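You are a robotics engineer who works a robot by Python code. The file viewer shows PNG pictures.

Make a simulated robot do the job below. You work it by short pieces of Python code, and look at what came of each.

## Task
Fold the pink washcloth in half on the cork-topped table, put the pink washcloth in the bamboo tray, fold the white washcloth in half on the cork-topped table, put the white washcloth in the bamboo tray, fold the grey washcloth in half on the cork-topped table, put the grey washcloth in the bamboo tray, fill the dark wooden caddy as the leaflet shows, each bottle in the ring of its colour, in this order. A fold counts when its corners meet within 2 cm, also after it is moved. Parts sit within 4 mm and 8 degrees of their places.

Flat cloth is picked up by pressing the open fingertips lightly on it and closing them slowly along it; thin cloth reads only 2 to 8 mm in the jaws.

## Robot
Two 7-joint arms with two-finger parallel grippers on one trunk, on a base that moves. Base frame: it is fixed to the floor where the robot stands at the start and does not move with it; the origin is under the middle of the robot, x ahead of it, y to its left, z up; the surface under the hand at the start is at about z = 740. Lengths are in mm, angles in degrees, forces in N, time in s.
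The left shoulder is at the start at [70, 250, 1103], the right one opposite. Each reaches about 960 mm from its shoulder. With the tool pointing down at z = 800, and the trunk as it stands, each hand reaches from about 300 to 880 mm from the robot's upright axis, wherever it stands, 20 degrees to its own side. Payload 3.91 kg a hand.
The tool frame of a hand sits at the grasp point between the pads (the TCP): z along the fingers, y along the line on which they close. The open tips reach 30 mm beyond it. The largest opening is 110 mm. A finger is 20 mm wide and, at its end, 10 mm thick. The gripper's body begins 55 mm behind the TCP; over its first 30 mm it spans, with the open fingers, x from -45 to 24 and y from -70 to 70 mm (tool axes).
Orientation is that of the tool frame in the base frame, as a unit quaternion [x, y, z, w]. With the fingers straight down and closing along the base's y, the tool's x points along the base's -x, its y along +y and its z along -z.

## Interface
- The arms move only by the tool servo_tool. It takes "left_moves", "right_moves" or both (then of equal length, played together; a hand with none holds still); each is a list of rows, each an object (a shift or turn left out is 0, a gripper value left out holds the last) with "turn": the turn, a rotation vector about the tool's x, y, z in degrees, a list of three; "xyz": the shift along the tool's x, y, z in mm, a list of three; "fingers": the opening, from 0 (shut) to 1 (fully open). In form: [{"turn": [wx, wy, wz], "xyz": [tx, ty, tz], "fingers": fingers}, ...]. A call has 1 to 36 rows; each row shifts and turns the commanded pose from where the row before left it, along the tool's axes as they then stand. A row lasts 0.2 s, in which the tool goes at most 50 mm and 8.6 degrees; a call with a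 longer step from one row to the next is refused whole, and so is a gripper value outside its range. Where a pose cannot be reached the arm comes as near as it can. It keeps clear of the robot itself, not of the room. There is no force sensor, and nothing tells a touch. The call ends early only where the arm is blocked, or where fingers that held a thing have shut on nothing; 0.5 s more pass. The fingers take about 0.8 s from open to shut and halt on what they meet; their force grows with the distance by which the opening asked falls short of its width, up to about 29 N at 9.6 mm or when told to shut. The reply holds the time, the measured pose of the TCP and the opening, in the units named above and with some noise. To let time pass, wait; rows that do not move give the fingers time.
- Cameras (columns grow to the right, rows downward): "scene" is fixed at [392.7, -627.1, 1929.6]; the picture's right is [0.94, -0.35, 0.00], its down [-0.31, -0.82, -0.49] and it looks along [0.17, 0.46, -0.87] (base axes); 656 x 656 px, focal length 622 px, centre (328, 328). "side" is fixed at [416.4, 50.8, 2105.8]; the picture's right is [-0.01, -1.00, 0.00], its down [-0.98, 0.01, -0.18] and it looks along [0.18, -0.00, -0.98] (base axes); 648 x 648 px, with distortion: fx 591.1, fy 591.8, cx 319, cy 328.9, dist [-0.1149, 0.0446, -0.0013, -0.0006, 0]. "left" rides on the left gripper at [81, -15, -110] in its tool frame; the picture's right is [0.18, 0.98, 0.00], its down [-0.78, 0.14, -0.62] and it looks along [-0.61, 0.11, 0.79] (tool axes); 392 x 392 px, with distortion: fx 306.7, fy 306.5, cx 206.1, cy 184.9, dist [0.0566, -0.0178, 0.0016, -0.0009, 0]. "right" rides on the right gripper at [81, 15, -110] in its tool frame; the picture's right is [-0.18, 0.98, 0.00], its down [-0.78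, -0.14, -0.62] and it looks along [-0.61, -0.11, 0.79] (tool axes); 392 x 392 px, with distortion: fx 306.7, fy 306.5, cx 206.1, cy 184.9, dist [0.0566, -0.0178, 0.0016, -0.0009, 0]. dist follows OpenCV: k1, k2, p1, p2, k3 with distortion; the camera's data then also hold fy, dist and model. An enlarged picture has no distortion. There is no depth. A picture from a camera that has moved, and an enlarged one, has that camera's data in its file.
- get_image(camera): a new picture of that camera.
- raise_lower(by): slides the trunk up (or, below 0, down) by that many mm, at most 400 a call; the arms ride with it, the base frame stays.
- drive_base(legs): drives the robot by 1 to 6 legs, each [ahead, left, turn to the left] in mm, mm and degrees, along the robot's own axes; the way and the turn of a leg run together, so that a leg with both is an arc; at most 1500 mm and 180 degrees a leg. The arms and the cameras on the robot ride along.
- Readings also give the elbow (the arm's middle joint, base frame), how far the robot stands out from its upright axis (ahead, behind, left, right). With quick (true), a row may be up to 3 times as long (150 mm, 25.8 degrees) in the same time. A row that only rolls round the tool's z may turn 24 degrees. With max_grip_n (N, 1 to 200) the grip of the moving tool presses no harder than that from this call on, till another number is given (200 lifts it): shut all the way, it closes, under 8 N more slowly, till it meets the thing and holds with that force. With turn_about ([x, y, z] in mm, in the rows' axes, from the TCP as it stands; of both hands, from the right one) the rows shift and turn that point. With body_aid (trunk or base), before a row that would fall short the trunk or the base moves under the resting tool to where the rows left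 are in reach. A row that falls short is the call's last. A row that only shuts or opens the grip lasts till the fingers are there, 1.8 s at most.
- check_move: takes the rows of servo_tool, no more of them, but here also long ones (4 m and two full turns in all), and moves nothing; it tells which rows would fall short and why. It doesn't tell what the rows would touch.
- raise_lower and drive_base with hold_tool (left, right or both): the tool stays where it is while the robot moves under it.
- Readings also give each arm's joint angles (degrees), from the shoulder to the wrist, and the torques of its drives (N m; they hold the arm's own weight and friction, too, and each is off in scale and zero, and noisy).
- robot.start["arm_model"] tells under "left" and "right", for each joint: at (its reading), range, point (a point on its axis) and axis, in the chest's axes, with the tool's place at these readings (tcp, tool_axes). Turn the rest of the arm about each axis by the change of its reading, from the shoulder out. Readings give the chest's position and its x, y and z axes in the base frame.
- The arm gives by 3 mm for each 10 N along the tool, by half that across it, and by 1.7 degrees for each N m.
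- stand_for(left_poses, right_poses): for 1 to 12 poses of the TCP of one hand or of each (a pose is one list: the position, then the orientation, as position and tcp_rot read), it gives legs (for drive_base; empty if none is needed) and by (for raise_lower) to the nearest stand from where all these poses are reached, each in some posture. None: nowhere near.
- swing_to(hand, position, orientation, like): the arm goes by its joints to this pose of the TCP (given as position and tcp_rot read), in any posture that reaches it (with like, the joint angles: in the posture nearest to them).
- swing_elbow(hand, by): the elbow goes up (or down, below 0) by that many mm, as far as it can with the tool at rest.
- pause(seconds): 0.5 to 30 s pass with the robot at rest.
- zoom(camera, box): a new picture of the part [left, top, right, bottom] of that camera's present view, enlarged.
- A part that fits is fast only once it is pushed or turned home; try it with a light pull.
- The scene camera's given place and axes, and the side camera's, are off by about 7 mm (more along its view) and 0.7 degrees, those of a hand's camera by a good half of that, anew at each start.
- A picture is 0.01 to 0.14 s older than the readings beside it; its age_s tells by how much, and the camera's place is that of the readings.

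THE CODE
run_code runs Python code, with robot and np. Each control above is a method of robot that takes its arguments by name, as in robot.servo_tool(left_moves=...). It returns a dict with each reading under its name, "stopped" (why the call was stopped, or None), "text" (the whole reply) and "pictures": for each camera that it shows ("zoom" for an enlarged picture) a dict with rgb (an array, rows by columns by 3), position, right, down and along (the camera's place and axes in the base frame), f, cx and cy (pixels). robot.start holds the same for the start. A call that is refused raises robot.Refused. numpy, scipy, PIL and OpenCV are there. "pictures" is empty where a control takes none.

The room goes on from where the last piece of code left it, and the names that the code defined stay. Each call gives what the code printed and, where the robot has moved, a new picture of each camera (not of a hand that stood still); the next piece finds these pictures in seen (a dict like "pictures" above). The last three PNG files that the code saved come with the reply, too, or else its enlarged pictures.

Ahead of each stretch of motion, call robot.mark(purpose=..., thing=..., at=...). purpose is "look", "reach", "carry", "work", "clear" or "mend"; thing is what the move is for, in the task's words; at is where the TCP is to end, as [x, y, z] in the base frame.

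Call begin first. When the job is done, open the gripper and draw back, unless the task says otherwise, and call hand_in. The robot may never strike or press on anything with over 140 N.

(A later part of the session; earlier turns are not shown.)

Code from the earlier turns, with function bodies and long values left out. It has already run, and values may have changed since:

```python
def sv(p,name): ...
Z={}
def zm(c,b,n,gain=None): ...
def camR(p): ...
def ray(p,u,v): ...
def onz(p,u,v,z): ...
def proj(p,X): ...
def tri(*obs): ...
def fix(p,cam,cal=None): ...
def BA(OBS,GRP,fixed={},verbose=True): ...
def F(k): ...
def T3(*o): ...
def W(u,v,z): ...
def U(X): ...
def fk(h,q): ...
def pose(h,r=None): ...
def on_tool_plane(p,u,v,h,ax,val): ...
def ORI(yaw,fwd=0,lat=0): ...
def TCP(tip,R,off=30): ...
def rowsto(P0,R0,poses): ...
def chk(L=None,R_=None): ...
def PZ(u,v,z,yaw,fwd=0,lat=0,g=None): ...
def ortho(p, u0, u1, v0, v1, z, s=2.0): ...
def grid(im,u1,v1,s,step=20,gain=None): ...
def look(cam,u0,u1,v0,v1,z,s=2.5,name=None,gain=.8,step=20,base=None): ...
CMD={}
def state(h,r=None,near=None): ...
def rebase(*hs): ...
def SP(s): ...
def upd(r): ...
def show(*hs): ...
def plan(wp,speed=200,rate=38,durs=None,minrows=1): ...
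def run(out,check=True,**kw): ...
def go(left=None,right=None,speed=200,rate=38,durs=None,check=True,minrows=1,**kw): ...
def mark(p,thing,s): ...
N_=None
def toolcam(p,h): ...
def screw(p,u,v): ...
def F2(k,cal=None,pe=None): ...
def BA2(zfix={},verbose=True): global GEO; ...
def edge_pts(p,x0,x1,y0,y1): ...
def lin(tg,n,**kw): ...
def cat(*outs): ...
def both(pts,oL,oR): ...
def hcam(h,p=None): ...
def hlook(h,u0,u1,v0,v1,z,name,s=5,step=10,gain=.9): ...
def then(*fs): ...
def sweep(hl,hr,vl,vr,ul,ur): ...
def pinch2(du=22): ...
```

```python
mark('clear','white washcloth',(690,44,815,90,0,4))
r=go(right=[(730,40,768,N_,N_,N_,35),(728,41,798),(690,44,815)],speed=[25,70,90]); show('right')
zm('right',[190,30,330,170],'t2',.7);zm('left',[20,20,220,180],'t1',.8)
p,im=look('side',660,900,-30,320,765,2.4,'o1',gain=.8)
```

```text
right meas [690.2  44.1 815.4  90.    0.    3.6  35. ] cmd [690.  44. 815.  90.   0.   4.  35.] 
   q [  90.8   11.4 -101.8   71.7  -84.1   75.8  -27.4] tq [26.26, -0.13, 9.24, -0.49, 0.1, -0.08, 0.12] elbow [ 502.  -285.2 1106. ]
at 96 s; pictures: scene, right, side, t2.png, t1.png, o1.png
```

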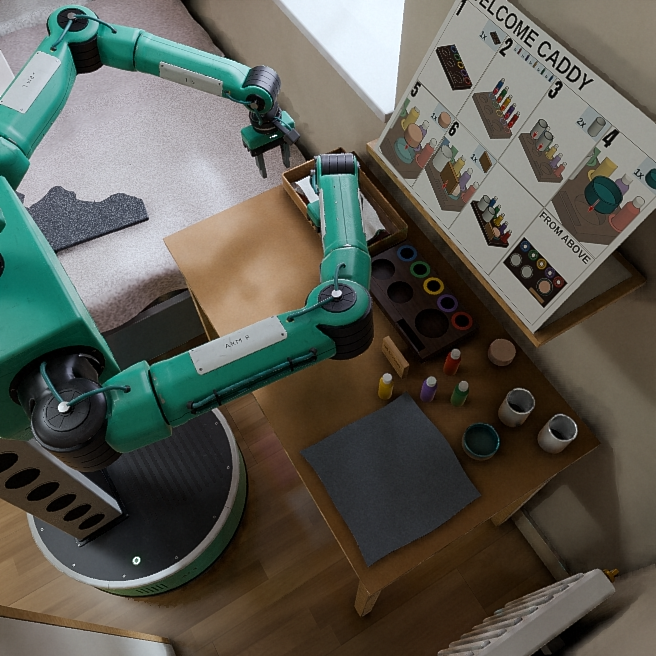

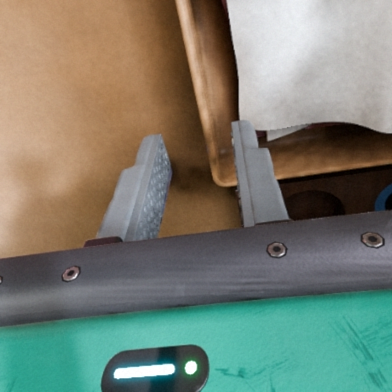

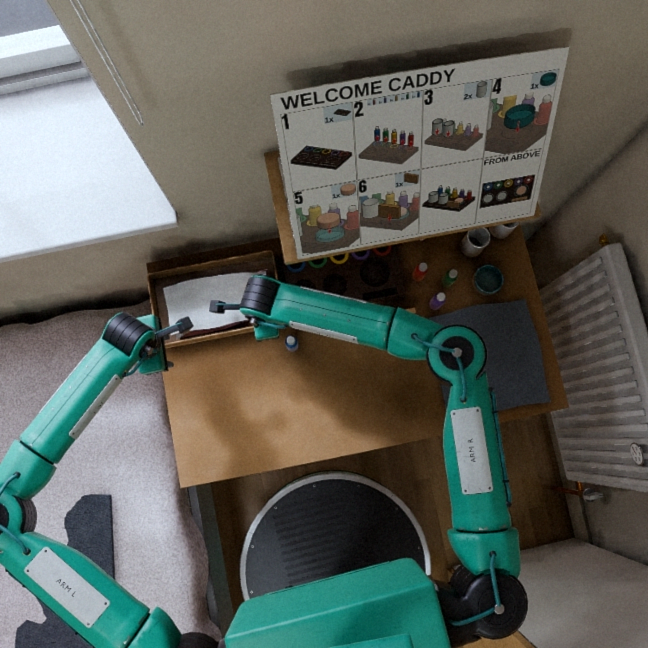

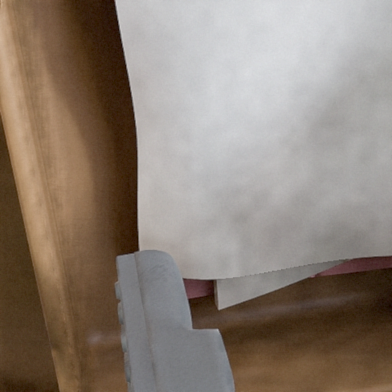

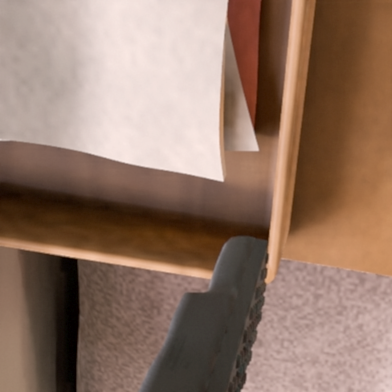

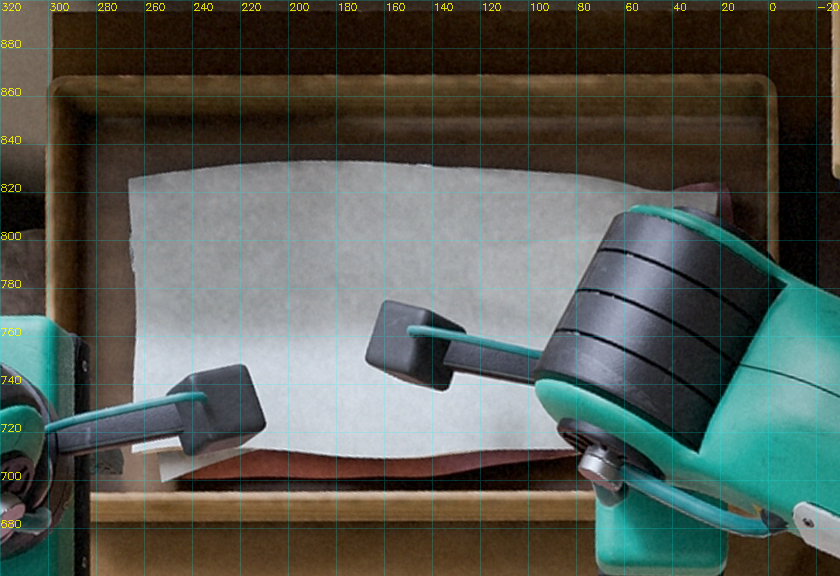

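```python
lc=fix(Z['t1'],'left');rc=fix(Z['t2'],'right');sd=p
for z in(762,767,772,777): print(z,'R top edge',U(onz(rc,139,248,z)),'side',U(onz(rc,186,279,z)),'bot',U(onz(rc,217,309,z)))
for n,uv,b_ in(('bot',(699,253),(259,151)),('top',(713,265.5),(223,181))):
    X,e=tri((sd,*proj(sd,W(*uv,765))),(lc,*b_)); print('left',n,U(X),e)
zm('left',[110,55,170,115],'t5',.8);zm('right',[225,95,295,165],'t6',.7)
```

```text
762 R top edge [714.3  32.2 762. ] side [724.9  22.  762. ] bot [731.8  12.5 762. ]
767 R top edge [714.2  34.3 767. ] side [724.5  24.4 767. ] bot [731.3  15.1 767. ]
772 R top edge [714.1  36.4 772. ] side [724.1  26.7 772. ] bot [730.7  17.7 772. ]
777 R top edge [714.   38.4 777. ] side [723.7  29.1 777. ] bot [730.2  20.2 777. ]
left bot [698.8 252.7 764.3] [0.5, 0.5]
left top [710.8 264.1 768.8] [1.5, 1.5]
at 96 s; pictures: t5.png, t6.png
```

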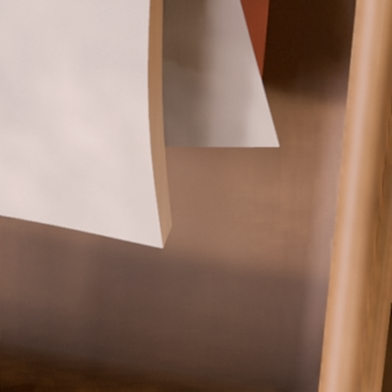

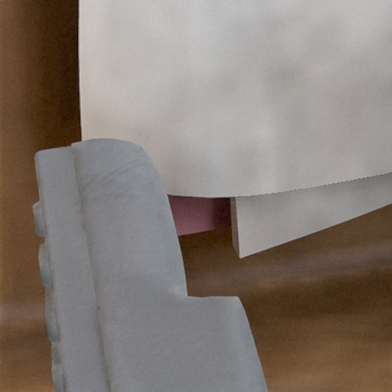

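```python
for z in(755,760,765): print(z,'L top',U(onz(lc,223,181,z)),'bot',U(onz(lc,259,151,z)))
print('rim',U(onz(lc,280,150,783)),U(onz(lc,100,255,783)))
rebase()
mark('mend','white washcloth',(729,266,755,-90,0,-4))
r=go(left=[(715,266,815,-90,0,-4,36),(728,266,785,N_,N_,N_,34)],right=[(722,40,808,90,0,4,34),(729.5,39,795)],speed=[110,70]); show()
zm('left',[150,50,330,200],'t1',.8);zm('right',[100,50,280,200],'t2',.7)
```

```text
755 L top [711.7 268.3 755. ] bot [699.5 255.  755. ]
760 L top [710.9 266.6 760. ] bot [698.9 253.6 760. ]
765 L top [710.  264.8 765. ] bot [698.3 252.1 765. ]
rim [689.7 245.3 783. ] [747.8 292.4 783. ]
left meas [727.4 265.5 784.6 -90.   -0.5  -4.1  35. ] cmd [728. 266. 785. -90.   0.  -4.  34.] 
   q [  90.3   31.5 -106.6   69.5  -80.3   72.5  -57.1] tq [26.77, -1.12, 6.13, -0.42, -0.04, -0.5, 0.24] elbow [ 416.2  463.6 1104. ]
right meas [729.7  38.8 794.2  90.1   0.1   4.   35. ] cmd [729.5  39.  795.   90.    0.    4.   34. ] 
   q [  88.     8.6 -101.6   61.4  -84.    75.   -34.8] tq [27.96, -0.28, 8.59, 0.08, 0.02, -0.12, 0.07] elbow [ 502.8 -266.  1089. ]
at 98 s; pictures: scene, right, left, side, t1.png, t2.png
```

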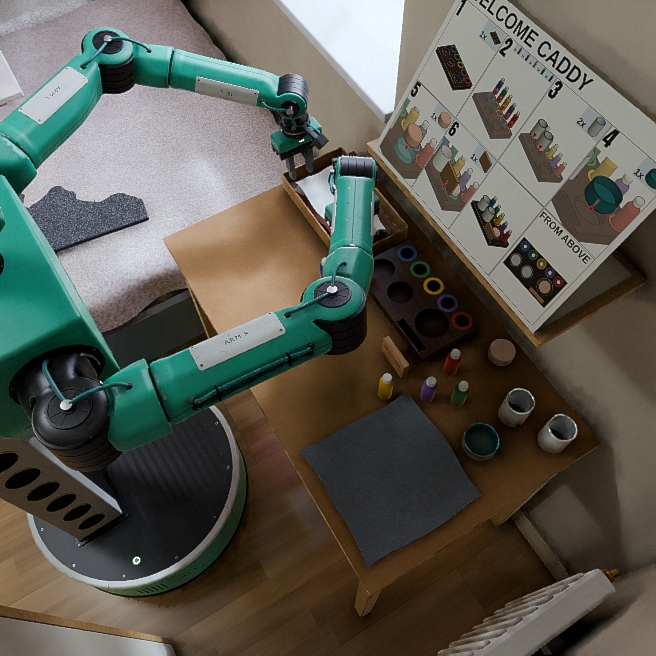

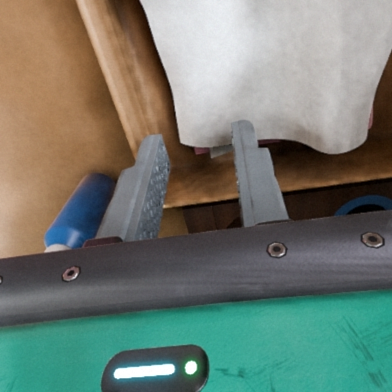

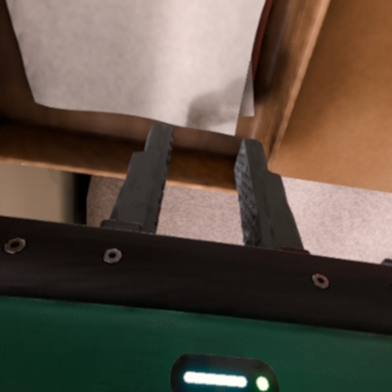

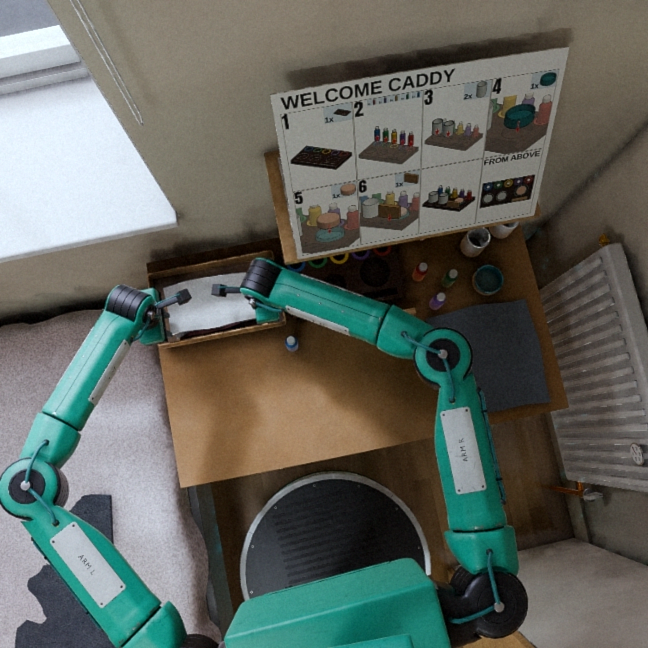

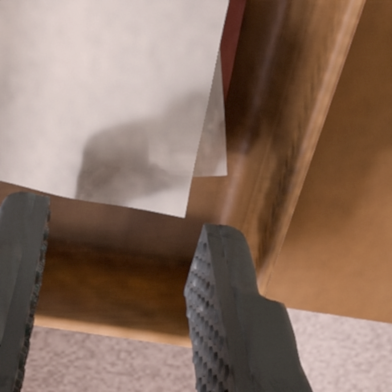

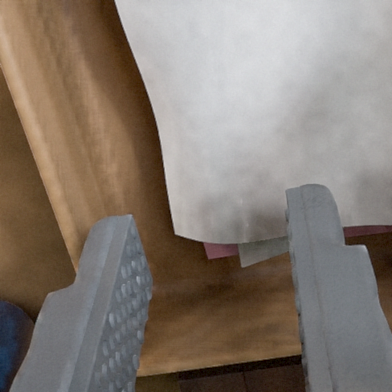

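```python
lcB=fix(Z['t1'],'left');rcB=fix(Z['t2'],'right')
for n,a_,b_ in(('Ltop',(223,181),(185,218)),('Lbot',(259,151),(227,176))):
    X,e=tri((lc,*a_),(lcB,*b_)); print(n,U(X),e)
X,e=tri((rc,217,309),(rcB,241,267)); print('Rbot',U(X),e)
for z in(760,765,770,775,780): print(z,'Rtop',U(onz(rcB,174,234,z)),'edge',U(onz(rcB,163,170,z)),'edge(prev view)',U(onz(rc,139,248,z)),U(onz(rc,137,150,z)),'pink',U(onz(rcB,208,260,z)))
```

```text
Ltop [709.9 264.4 765.3] [0.3, 0.3]
Lbot [699.4 254.7 754.9] [0.3, 0.3]
Rbot [731.6  13.8 764.5] [0.0, 0.0]
760 Rtop [713.4  25.8 760. ] edge [714.8  45.7 760. ] edge(prev view) [714.4  31.3 760. ] [716.8  55.1 760. ] pink [721.6  15.5 760. ]
765 Rtop [714.4  28.1 765. ] edge [715.8  47.4 765. ] edge(prev view) [714.3  33.4 765. ] [716.6  56.6 765. ] pink [722.4  18.1 765. ]
770 Rtop [715.3  30.4 770. ] edge [716.7  49.2 770. ] edge(prev view) [714.1  35.5 770. ] [716.4  58.1 770. ] pink [723.1  20.7 770. ]
775 Rtop [716.3  32.7 775. ] edge [717.6  51.  775. ] edge(prev view) [714.   37.6 775. ] [716.2  59.6 775. ] pink [723.9  23.3 775. ]
780 Rtop [717.3  35.1 780. ] edge [718.6  52.7 780. ] edge(prev view) [713.9  39.7 780. ] [716.1  61.1 780. ] pink [724.6  25.9 780. ]
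at 98 s; pictures: none, as the robot has not moved
```

```python
rebase()
CMD['left'][6]=CMD['right'][6]=35
out=then(lambda:plan({'left':[(725.5,258,772,-90,0,-4),(725.5,257,758.5)],'right':[(730,40,779,90,2,4),(730.5,40,764.5,90,3,4)]},speed=[45,30]),
         lambda:lin({'left':(729.5,N_,N_,N_,N_,N_,27),'right':(734,N_,N_,N_,N_,N_,27)},2))
r=run(out); show()
zm('left',[150,70,310,210],'t1',.8);zm('right',[120,70,280,210],'t2',.7)
```

```text
left meas [729.9 257.4 758.9 -90.1   0.2  -4.2  26.9] cmd [729.5 257.  758.5 -90.    0.   -4.   27. ] 
   q [  88.1   30.2 -106.9   68.1  -81.5   70.2  -56.9] tq [26.92, -1.75, 6.14, -0.77, 0.05, -0.32, 0.22] elbow [ 420.9  455.6 1088.9]
right meas [733.7  40.5 765.8  90.    2.6   4.2  26.9] cmd [734.   40.  764.5  90.    3.    4.   27. ] 
   q [  86.     8.4 -102.9   61.4  -87.    71.1  -33.9] tq [27.46, -0.23, 7.8, -0.37, -0.16, -0.16, 0.08] elbow [ 501.9 -264.5 1075.1]
at 100 s; pictures: scene, right, left, side, t1.png, t2.png
```

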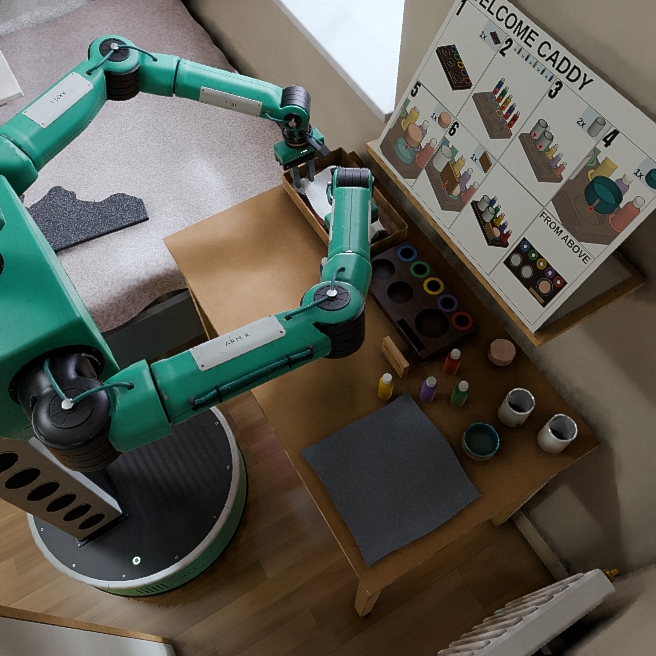

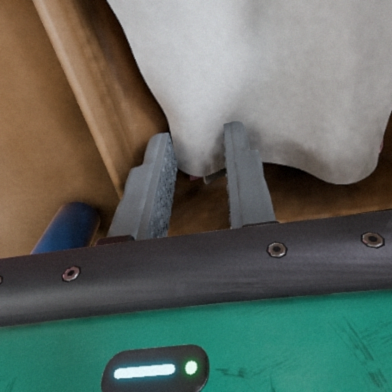

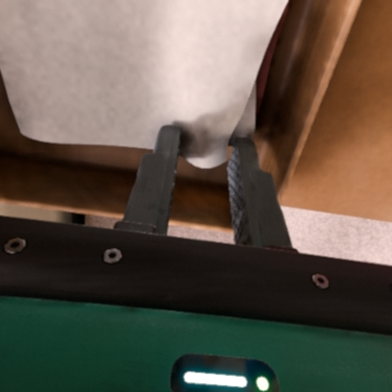

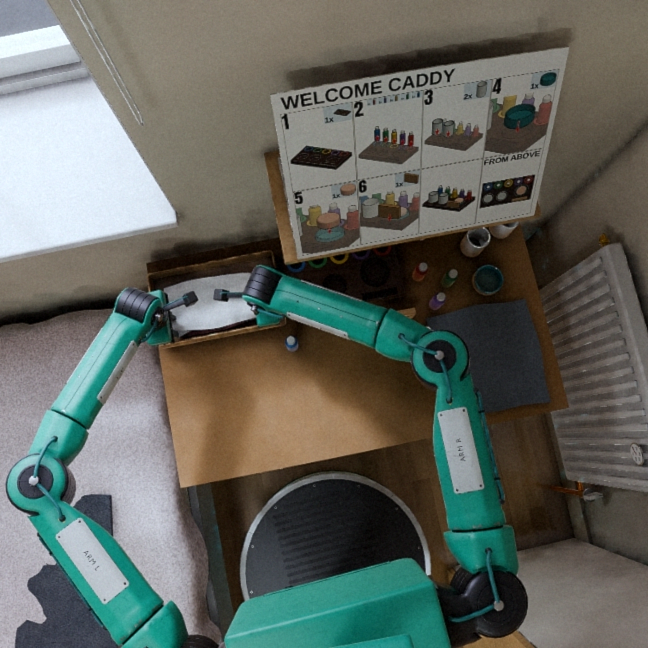

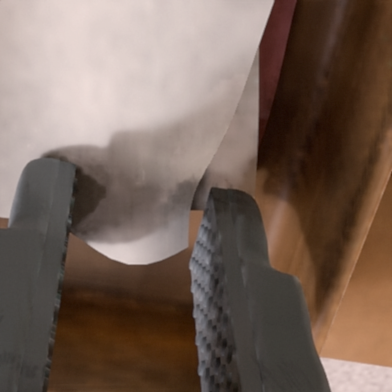

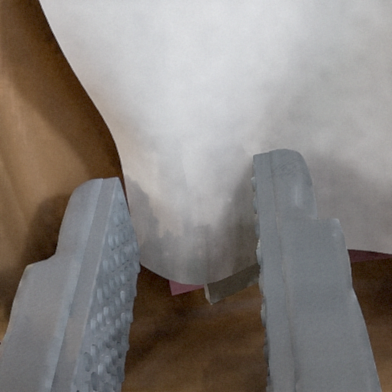

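```python
r=run(lin({'left':(734,N_,759.5,N_,N_,N_,18),'right':(734,N_,775,N_,N_,N_,21)},3)); show()
zm('left',[150,70,310,210],'t1',.8);zm('right',[120,70,280,210],'t2',.7)
```

```text
left meas [734.5 258.  759.4 -90.1   0.3  -3.8  17.9] cmd [734.  257.  759.5 -90.    0.   -4.   18. ] 
   q [  88.1   29.6 -106.8   67.   -81.5   70.5  -57.3] tq [26.71, -1.73, 6.09, -0.93, 0.02, -0.36, 0.14] elbow [ 423.4  452.2 1089.1]
right meas [734.2  40.1 775.6  90.    2.6   4.1  20.9] cmd [734.  40. 775.  90.   3.   4.  21.] 
   q [  86.8    8.6 -102.6   61.9  -86.7   71.9  -33.7] tq [27.44, -0.67, 8.49, -0.5, 0.02, -0.08, 0.07] elbow [ 502.8 -266.  1081. ]
at 101 s; pictures: scene, right, left, side, t1.png, t2.png
```

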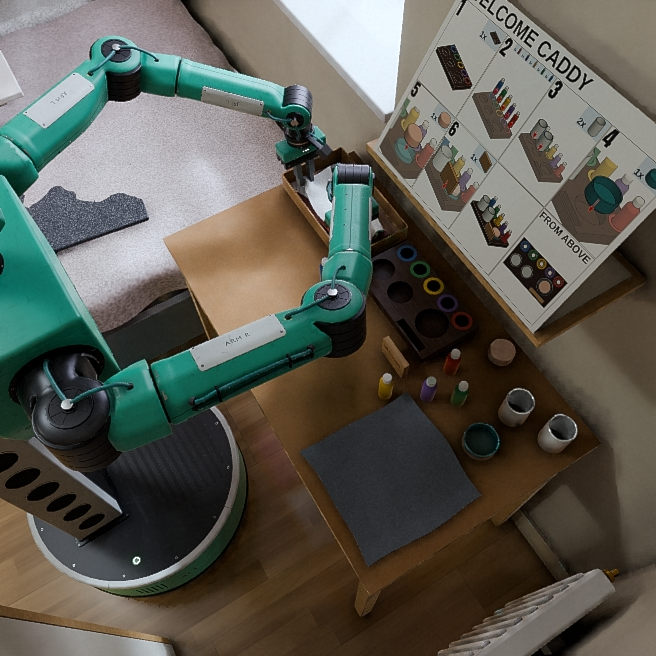

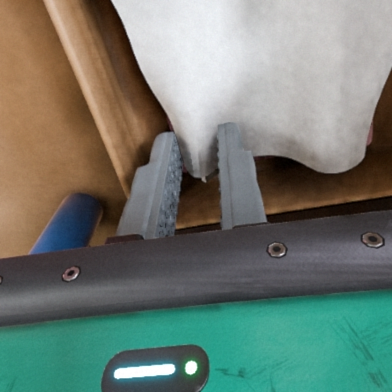

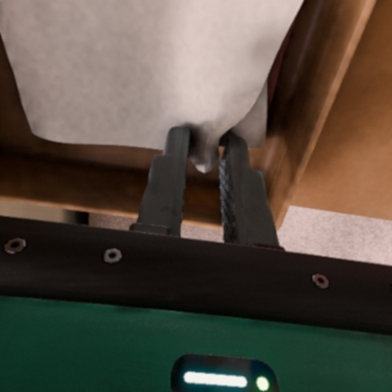

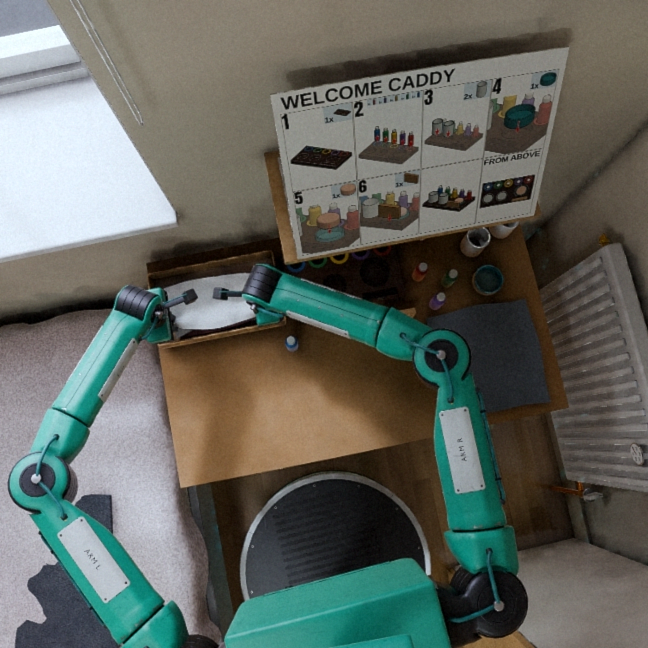

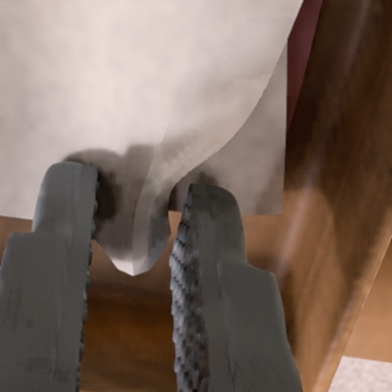

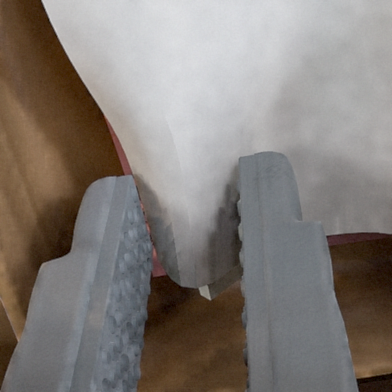

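```python
rcC=fix(Z['t2'],'right')
print(proj(rcC,[W(731.6,13.8,764.5),W(722,16,760),W(731.6,13.8,775),W(733,22,785)]))
for z in(765,770,775,780,785,790): print(z,U(onz(rcC,210,300,z)),'apex',U(onz(rcC,195,287,z)))
zm('right',[170,140,240,210],'t6',.6);zm('scene',[345,200,405,260],'t7',.6)
```

```text
[[203.9 283.3]
 [164.4 273. ]
 [204.8 306.7]
 [205.2 300.1]]
765 [732.2   9.  765. ] apex [729.3  13.5 765. ]
770 [732.7  12.2 770. ] apex [729.8  16.6 770. ]
775 [733.1  15.4 775. ] apex [730.4  19.6 775. ]
780 [733.6  18.6 780. ] apex [730.9  22.7 780. ]
785 [734.   21.8 785. ] apex [731.5  25.7 785. ]
790 [734.5  25.  790. ] apex [732.   28.8 790. ]
at 101 s; pictures: t6.png, t7.png
```

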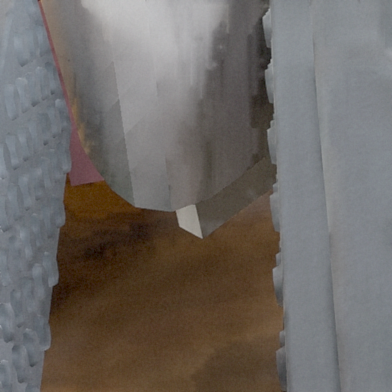

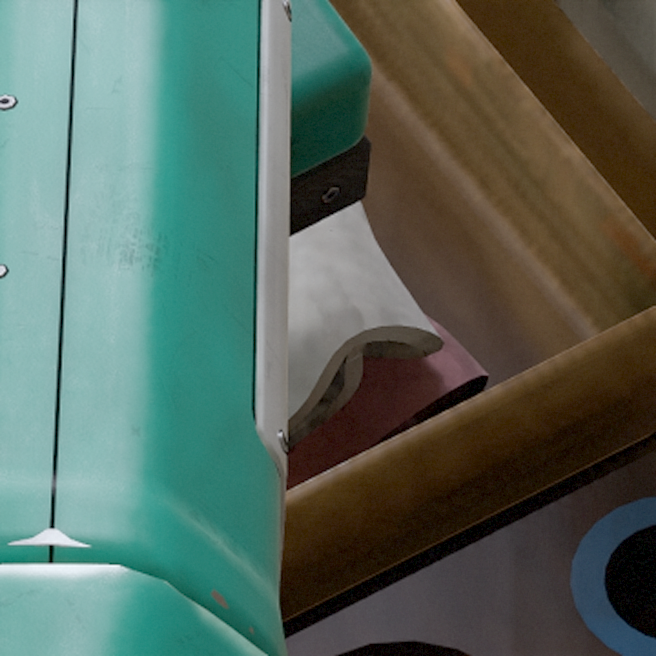

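```python
r=run(lin({'left':(740,N_,760.5,N_,N_,N_,0),'right':(731,N_,789,N_,N_,N_,N_)},4),max_grip_n=8); show()
zm('left',[150,70,310,210],'t1',.8);zm('right',[120,70,280,210],'t2',.7)
```

```text
left meas [740.1 257.8 760.5 -90.1   0.3  -4.1   4.6] cmd [740.  257.  760.5 -90.    0.   -4.    0. ] 
   q [  87.9   29.  -106.4   65.5  -81.1   70.7  -58.3] tq [27.05, -1.9, 5.72, -0.93, 0.04, -0.35, 0.17] elbow [ 424.2  447.8 1087.9]
right meas [731.   39.6 789.7  90.    2.6   4.1  20.9] cmd [731.  40. 789.  90.   3.   4.  21.] 
   q [  87.9    9.2 -102.2   63.4  -86.3   72.9  -33. ] tq [27.15, -1.36, 8.77, -0.49, 0.0, -0.15, 0.0] elbow [ 503. -270. 1089.]
at 102 s; pictures: scene, right, left, side, t1.png, t2.png
```

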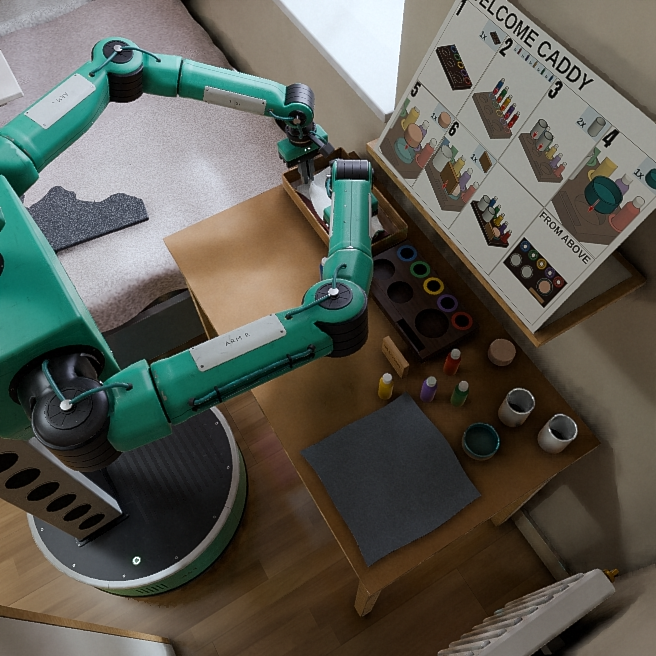

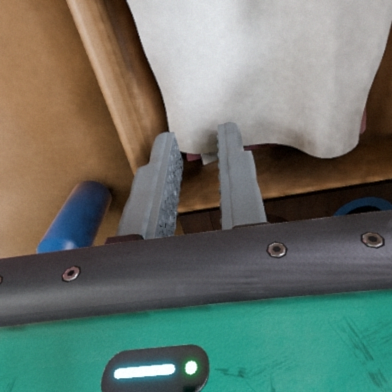

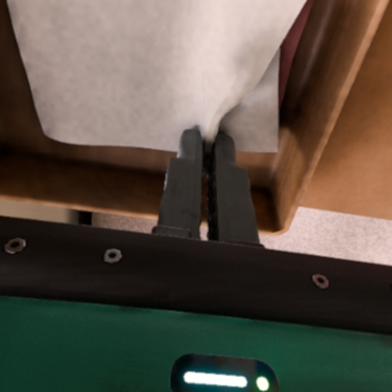

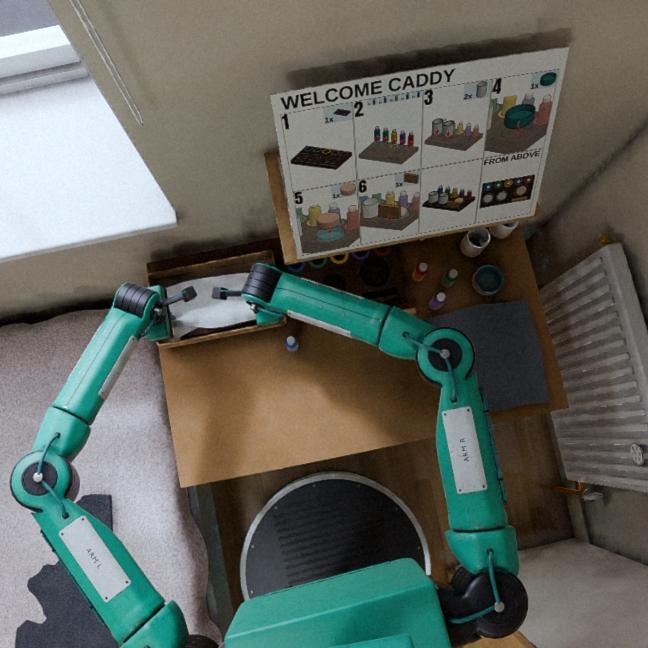

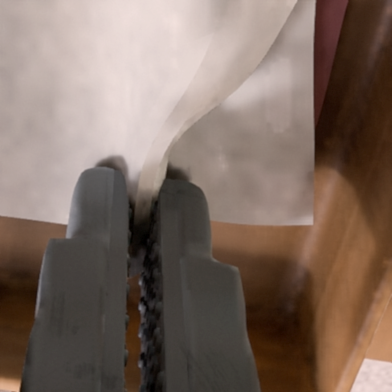

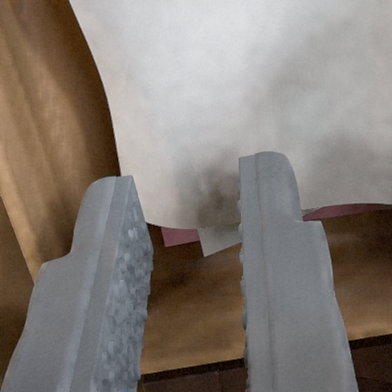

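```python
rcC=fix(Z['t2'],'right'); print(U(onz(rcC,146,223,767)),U(onz(rcC,204,256,764.5)))
mark('mend','white washcloth',(731,40,771,90,-6,4))
out=then(lambda:plan({'right':[(730.5,40,780,90,3,4,35),(730.5,40,764.5)]},durs=[.5,.6]),
         lambda:lin({'right':(734.5,N_,N_,N_,N_,N_,26)},2),
         lambda:lin({'right':(733,N_,768,N_,-2,N_,18)},2),
         lambda:lin({'right':(731,N_,770.5,N_,-6,N_,10)},2),
         lambda:lin({'right':(N_,N_,N_,N_,N_,N_,0)},1))
r=run(out,max_grip_n=8); show()
zm('right',[120,70,280,210],'t2',.7)
```

```text
[716.6  26.8 767. ] [728.9  13.2 764.5]
left meas [740.2 257.9 760.3 -90.1   0.3  -4.2   4.8] cmd [740.  257.  760.5 -90.    0.   -4.    0. ] 
   q [  87.8   29.  -106.4   65.4  -81.    70.7  -58.4] tq [26.92, -2.14, 5.6, -0.3, -0.01, -0.36, 0.21] elbow [ 424.2  447.8 1087.9]
right meas [730.7  40.5 771.5  90.   -6.3   4.4   7.6] cmd [731.   40.  770.5  90.   -6.    4.    0. ] 
   q [ 84.6   5.3 -99.9  52.  -80.1  79.1 -41.2] tq [26.96, -0.55, 7.87, 0.65, 0.12, 0.12, 0.04] elbow [ 502.1 -243.5 1066. ]
at 106 s; pictures: scene, right, side, t2.png
```

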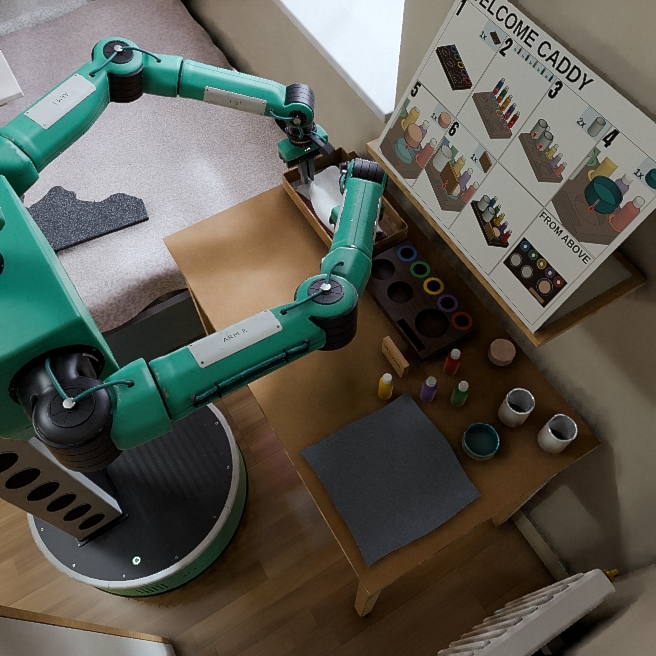

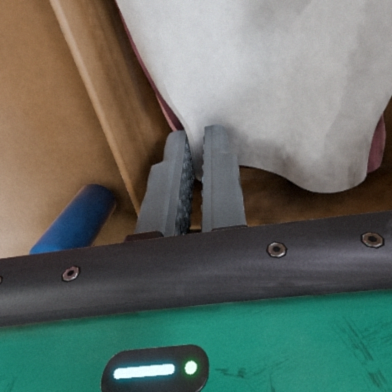

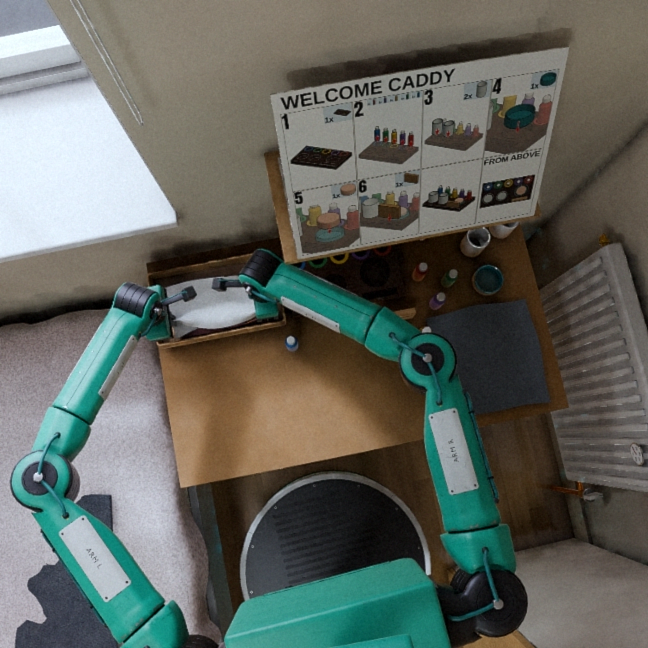

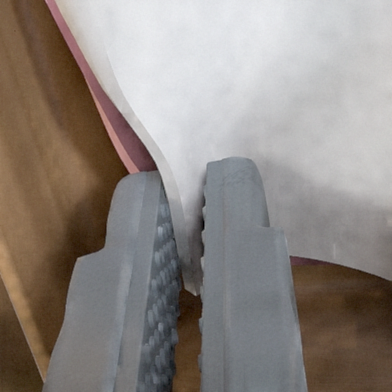

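```python
mark('mend','white washcloth',(765,257,812,-90,18,-4))
r=go(left=[(746,257,785,N_,6),(765,257,812,N_,18)],right=[(740,40,797,N_,5),(760,40,826,N_,18)],speed=60); show()
zm('left',[130,40,350,230],'t1',.8);zm('right',[70,40,290,230],'t2',.7)
p,im=look('side',660,900,-30,320,765,2.4,'o1',gain=.8)
```

```text
left meas [764.8 257.5 812.1 -90.2  18.4  -4.    4.8] cmd [765. 257. 812. -90.  18.  -4.   0.] 
   q [  93.8   34.9 -108.9   79.   -94.    57.6  -47. ] tq [26.15, -1.6, 6.96, -0.59, -0.21, -0.8, 0.21] elbow [ 402.7  483.7 1122.8]
right meas [760.1  39.8 826.7  90.   17.6   4.2   7.1] cmd [760.  40. 826.  90.  18.   4.   0.] 
   q [  92.5   11.6 -104.8   71.6  -98.    65.6  -23.8] tq [26.31, 0.19, 9.45, -1.05, -0.23, -0.12, 0.05] elbow [ 501.6 -287.2 1118.8]
at 108 s; pictures: scene, right, left, side, t1.png, t2.png, o1.png
```

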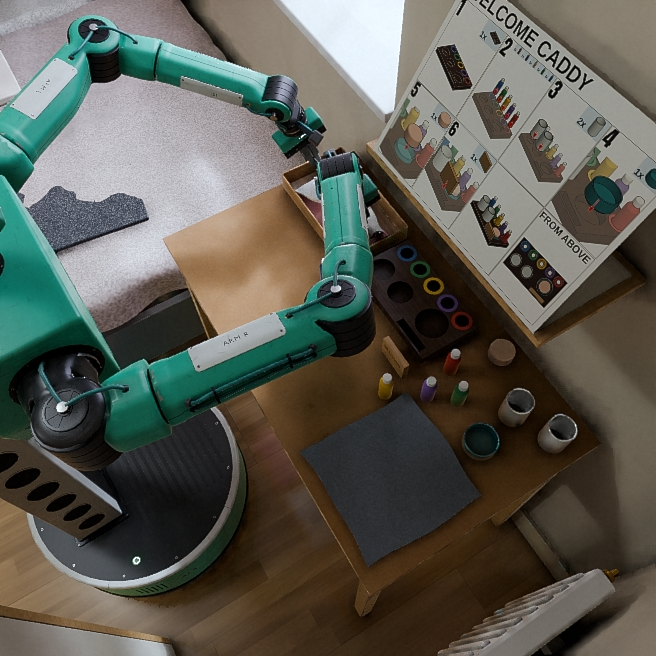

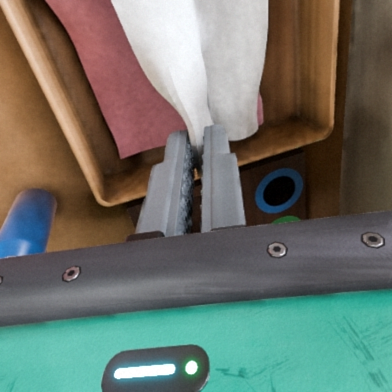

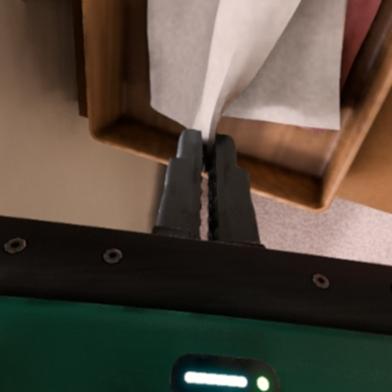

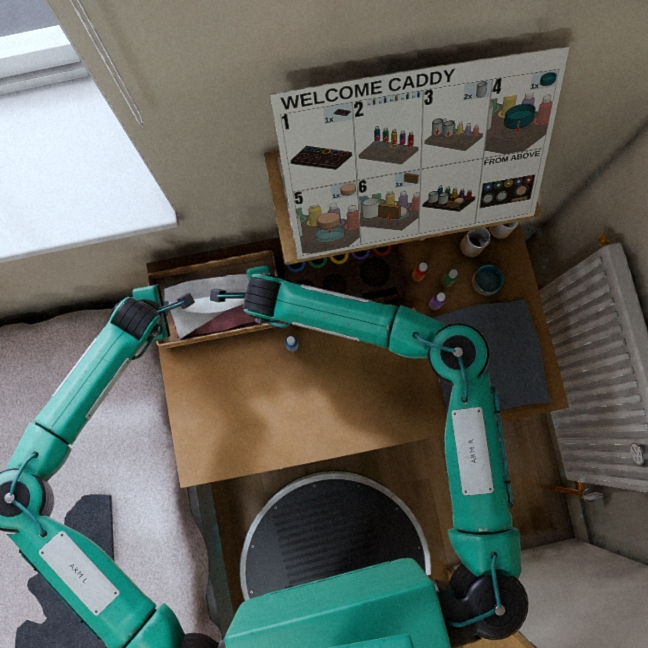

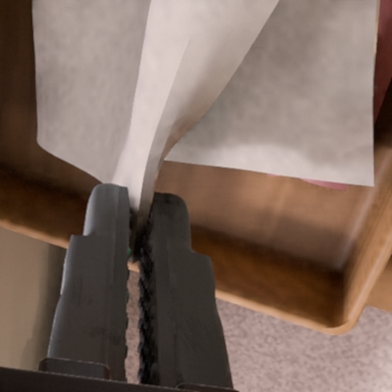

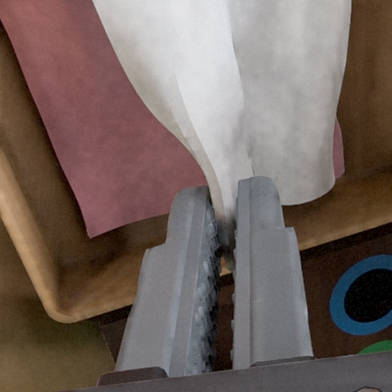

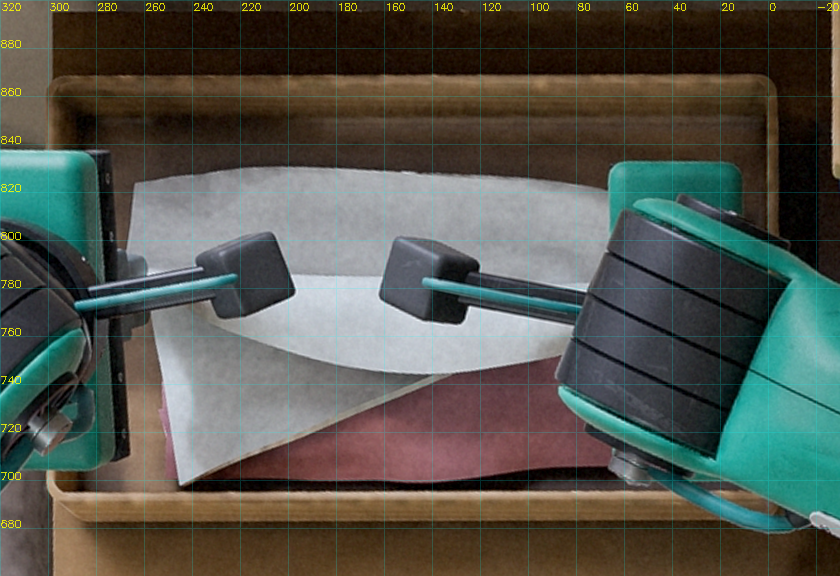

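```python
zm('scene',[355,200,400,245],'t7',.5);zm('right',[170,100,290,200],'t6',.6)
```

```text
at 108 s; pictures: t7.png, t6.png
```

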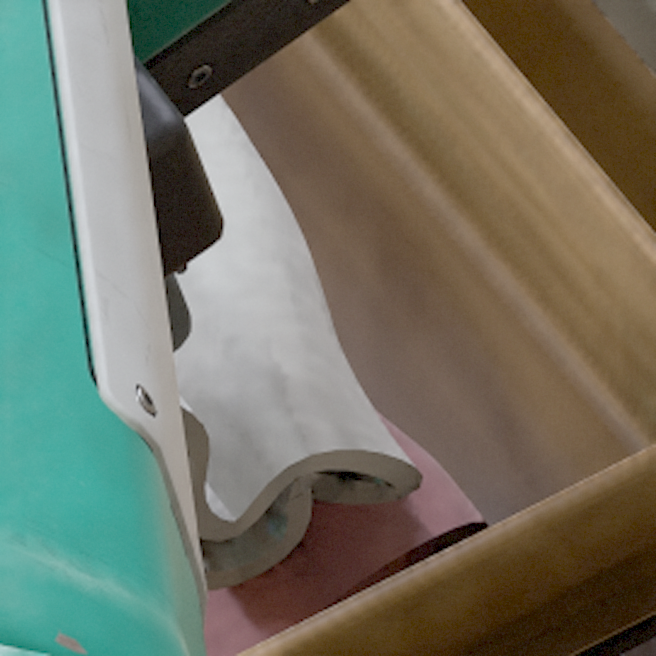

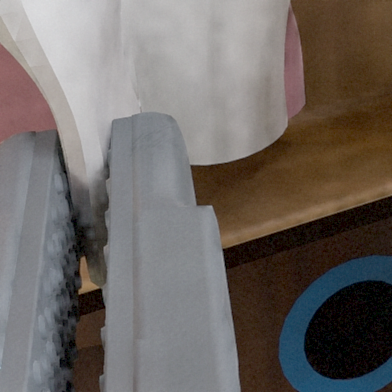

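```python
mark('mend','white washcloth',(732,250,785,-90,4,-4))
r=go(left=[(748,254,803,N_,11),(732,250,785,N_,4)],right=[(746,42,803,N_,9),(735,43,778,N_,2)],speed=55); show()
zm('left',[130,40,350,230],'t1',.8);zm('right',[70,40,290,230],'t2',.7)
p,im=look('side',660,900,-30,320,765,2.4,'o1',gain=.8)
```

```text
left meas [731.8 250.4 785.  -90.2   4.4  -3.8   4.6] cmd [732. 250. 785. -90.   4.  -4.   0.] 
   q [  91.3   31.8 -107.9   73.4  -83.8   67.9  -52.8] tq [27.13, -1.98, 7.03, -0.44, -0.06, -0.5, 0.28] elbow [ 415.4  465.  1109. ]
right meas [734.4  43.  778.3  90.1   2.    4.2   6.9] cmd [735.  43. 778.  90.   2.   4.   0.] 
   q [  86.6    8.1 -101.8   60.9  -86.4   72.8  -34.3] tq [27.6, -0.13, 8.75, -0.23, -0.03, -0.26, 0.13] elbow [ 502.4 -262.8 1079. ]
at 110 s; pictures: scene, right, left, side, t1.png, t2.png, o1.png
```

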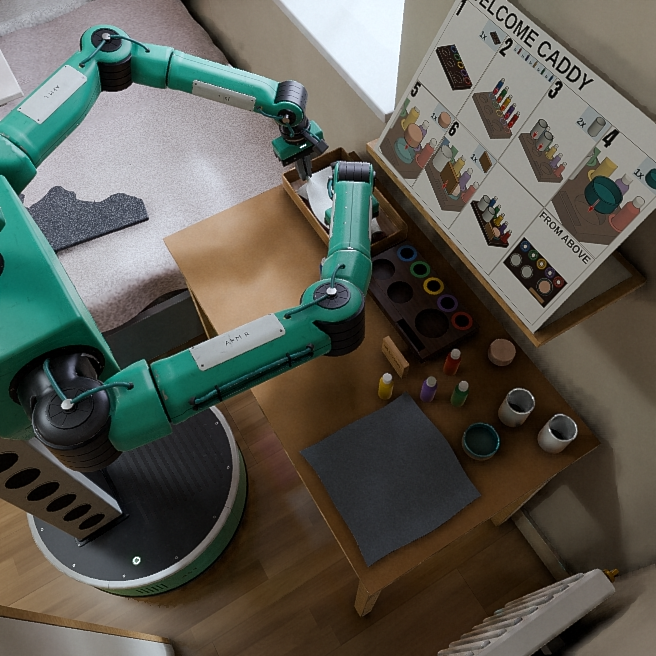

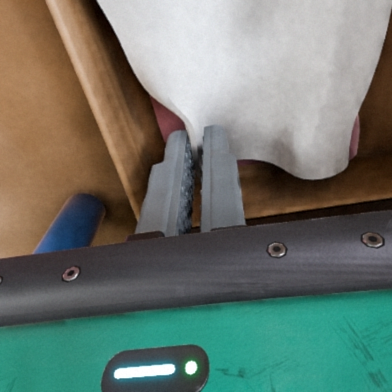

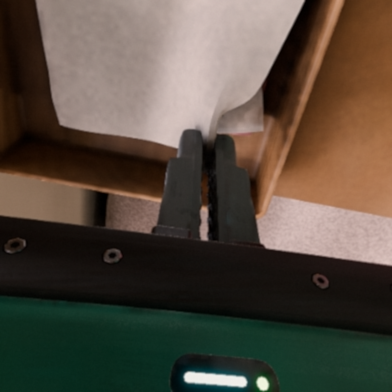

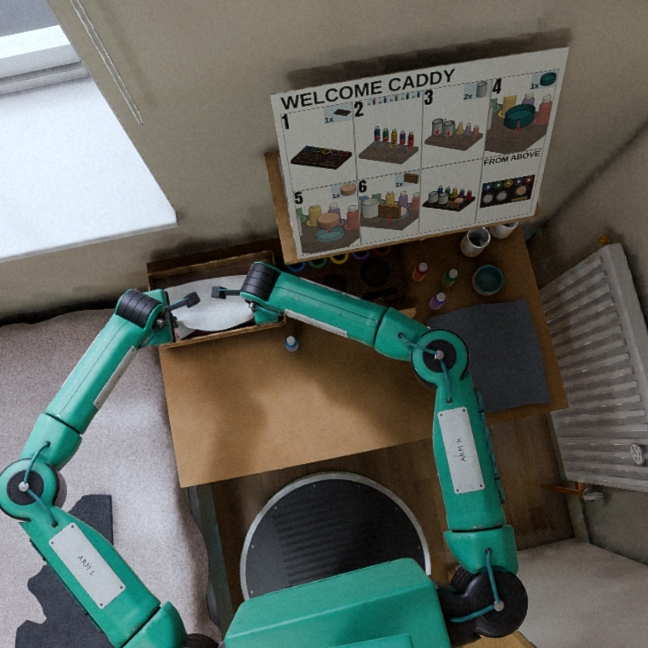

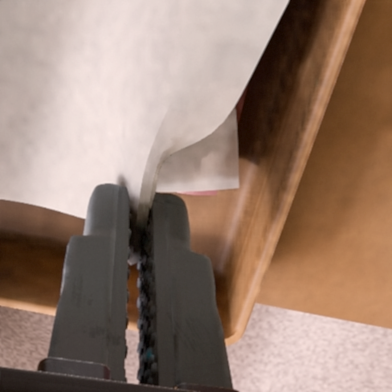

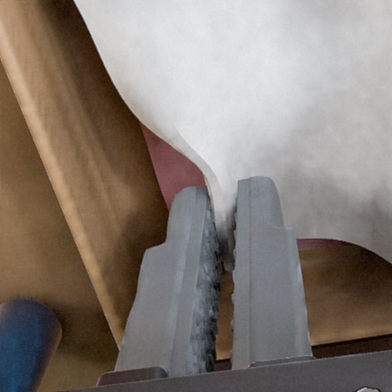

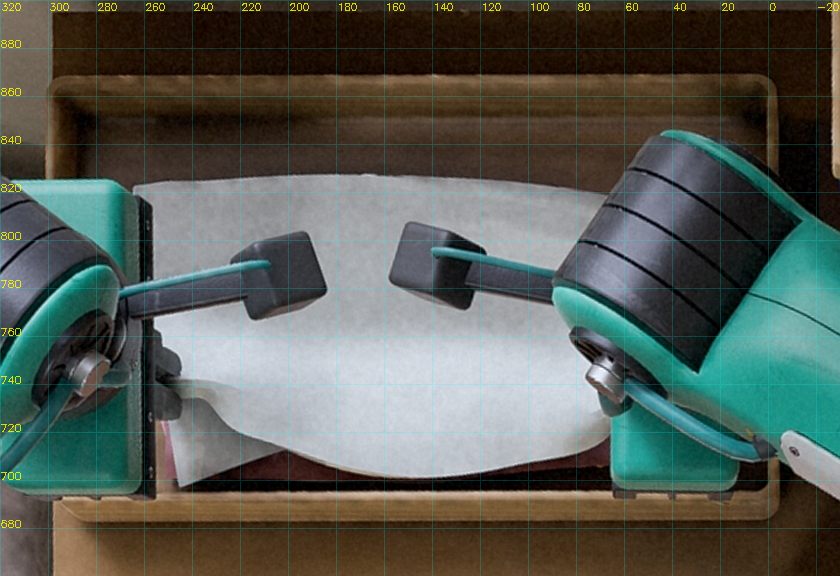

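```python
mark('mend','white washcloth',(718,240,772,-90,0,-4))
out=then(lambda:lin({'left':(730,248,784),'right':(728,43,779,N_,N_,N_,26)},2),
         lambda:plan({'left':[(722,243,779,N_,2),(717,240,772,N_,0)],'right':[(724,36,802,N_,0,N_,34),(712,20,822)]},durs=[.6,.7]))
r=run(out,max_grip_n=8); show()
zm('left',[130,40,350,230],'t1',.8);zm('right',[150,20,330,200],'t2',.7)
p,im=look('side',660,900,-30,320,765,2.4,'o1',gain=.8)
```

```text
left meas [717.2 241.5 771.8 -90.1   0.5  -3.9   4.6] cmd [717. 240. 772. -90.   0.  -4.   0.] 
   q [  90.3   30.6 -108.4   72.8  -81.5   69.7  -52.9] tq [26.48, -1.48, 6.19, -0.89, -0.14, -0.4, 0.17] elbow [ 419.2  458.  1102.9]
right meas [711.2  19.8 822.7  90.1  -0.2   4.2  35. ] cmd [712.  20. 822.  90.   0.   4.  34.] 
   q [  91.4   13.1 -102.3   69.4  -82.2   75.6  -31.9] tq [26.62, 0.19, 9.06, -0.17, -0.01, -0.09, 0.13] elbow [ 500.7 -298.  1113.1]
at 112 s; pictures: scene, right, left, side, t1.png, t2.png, o1.png
```

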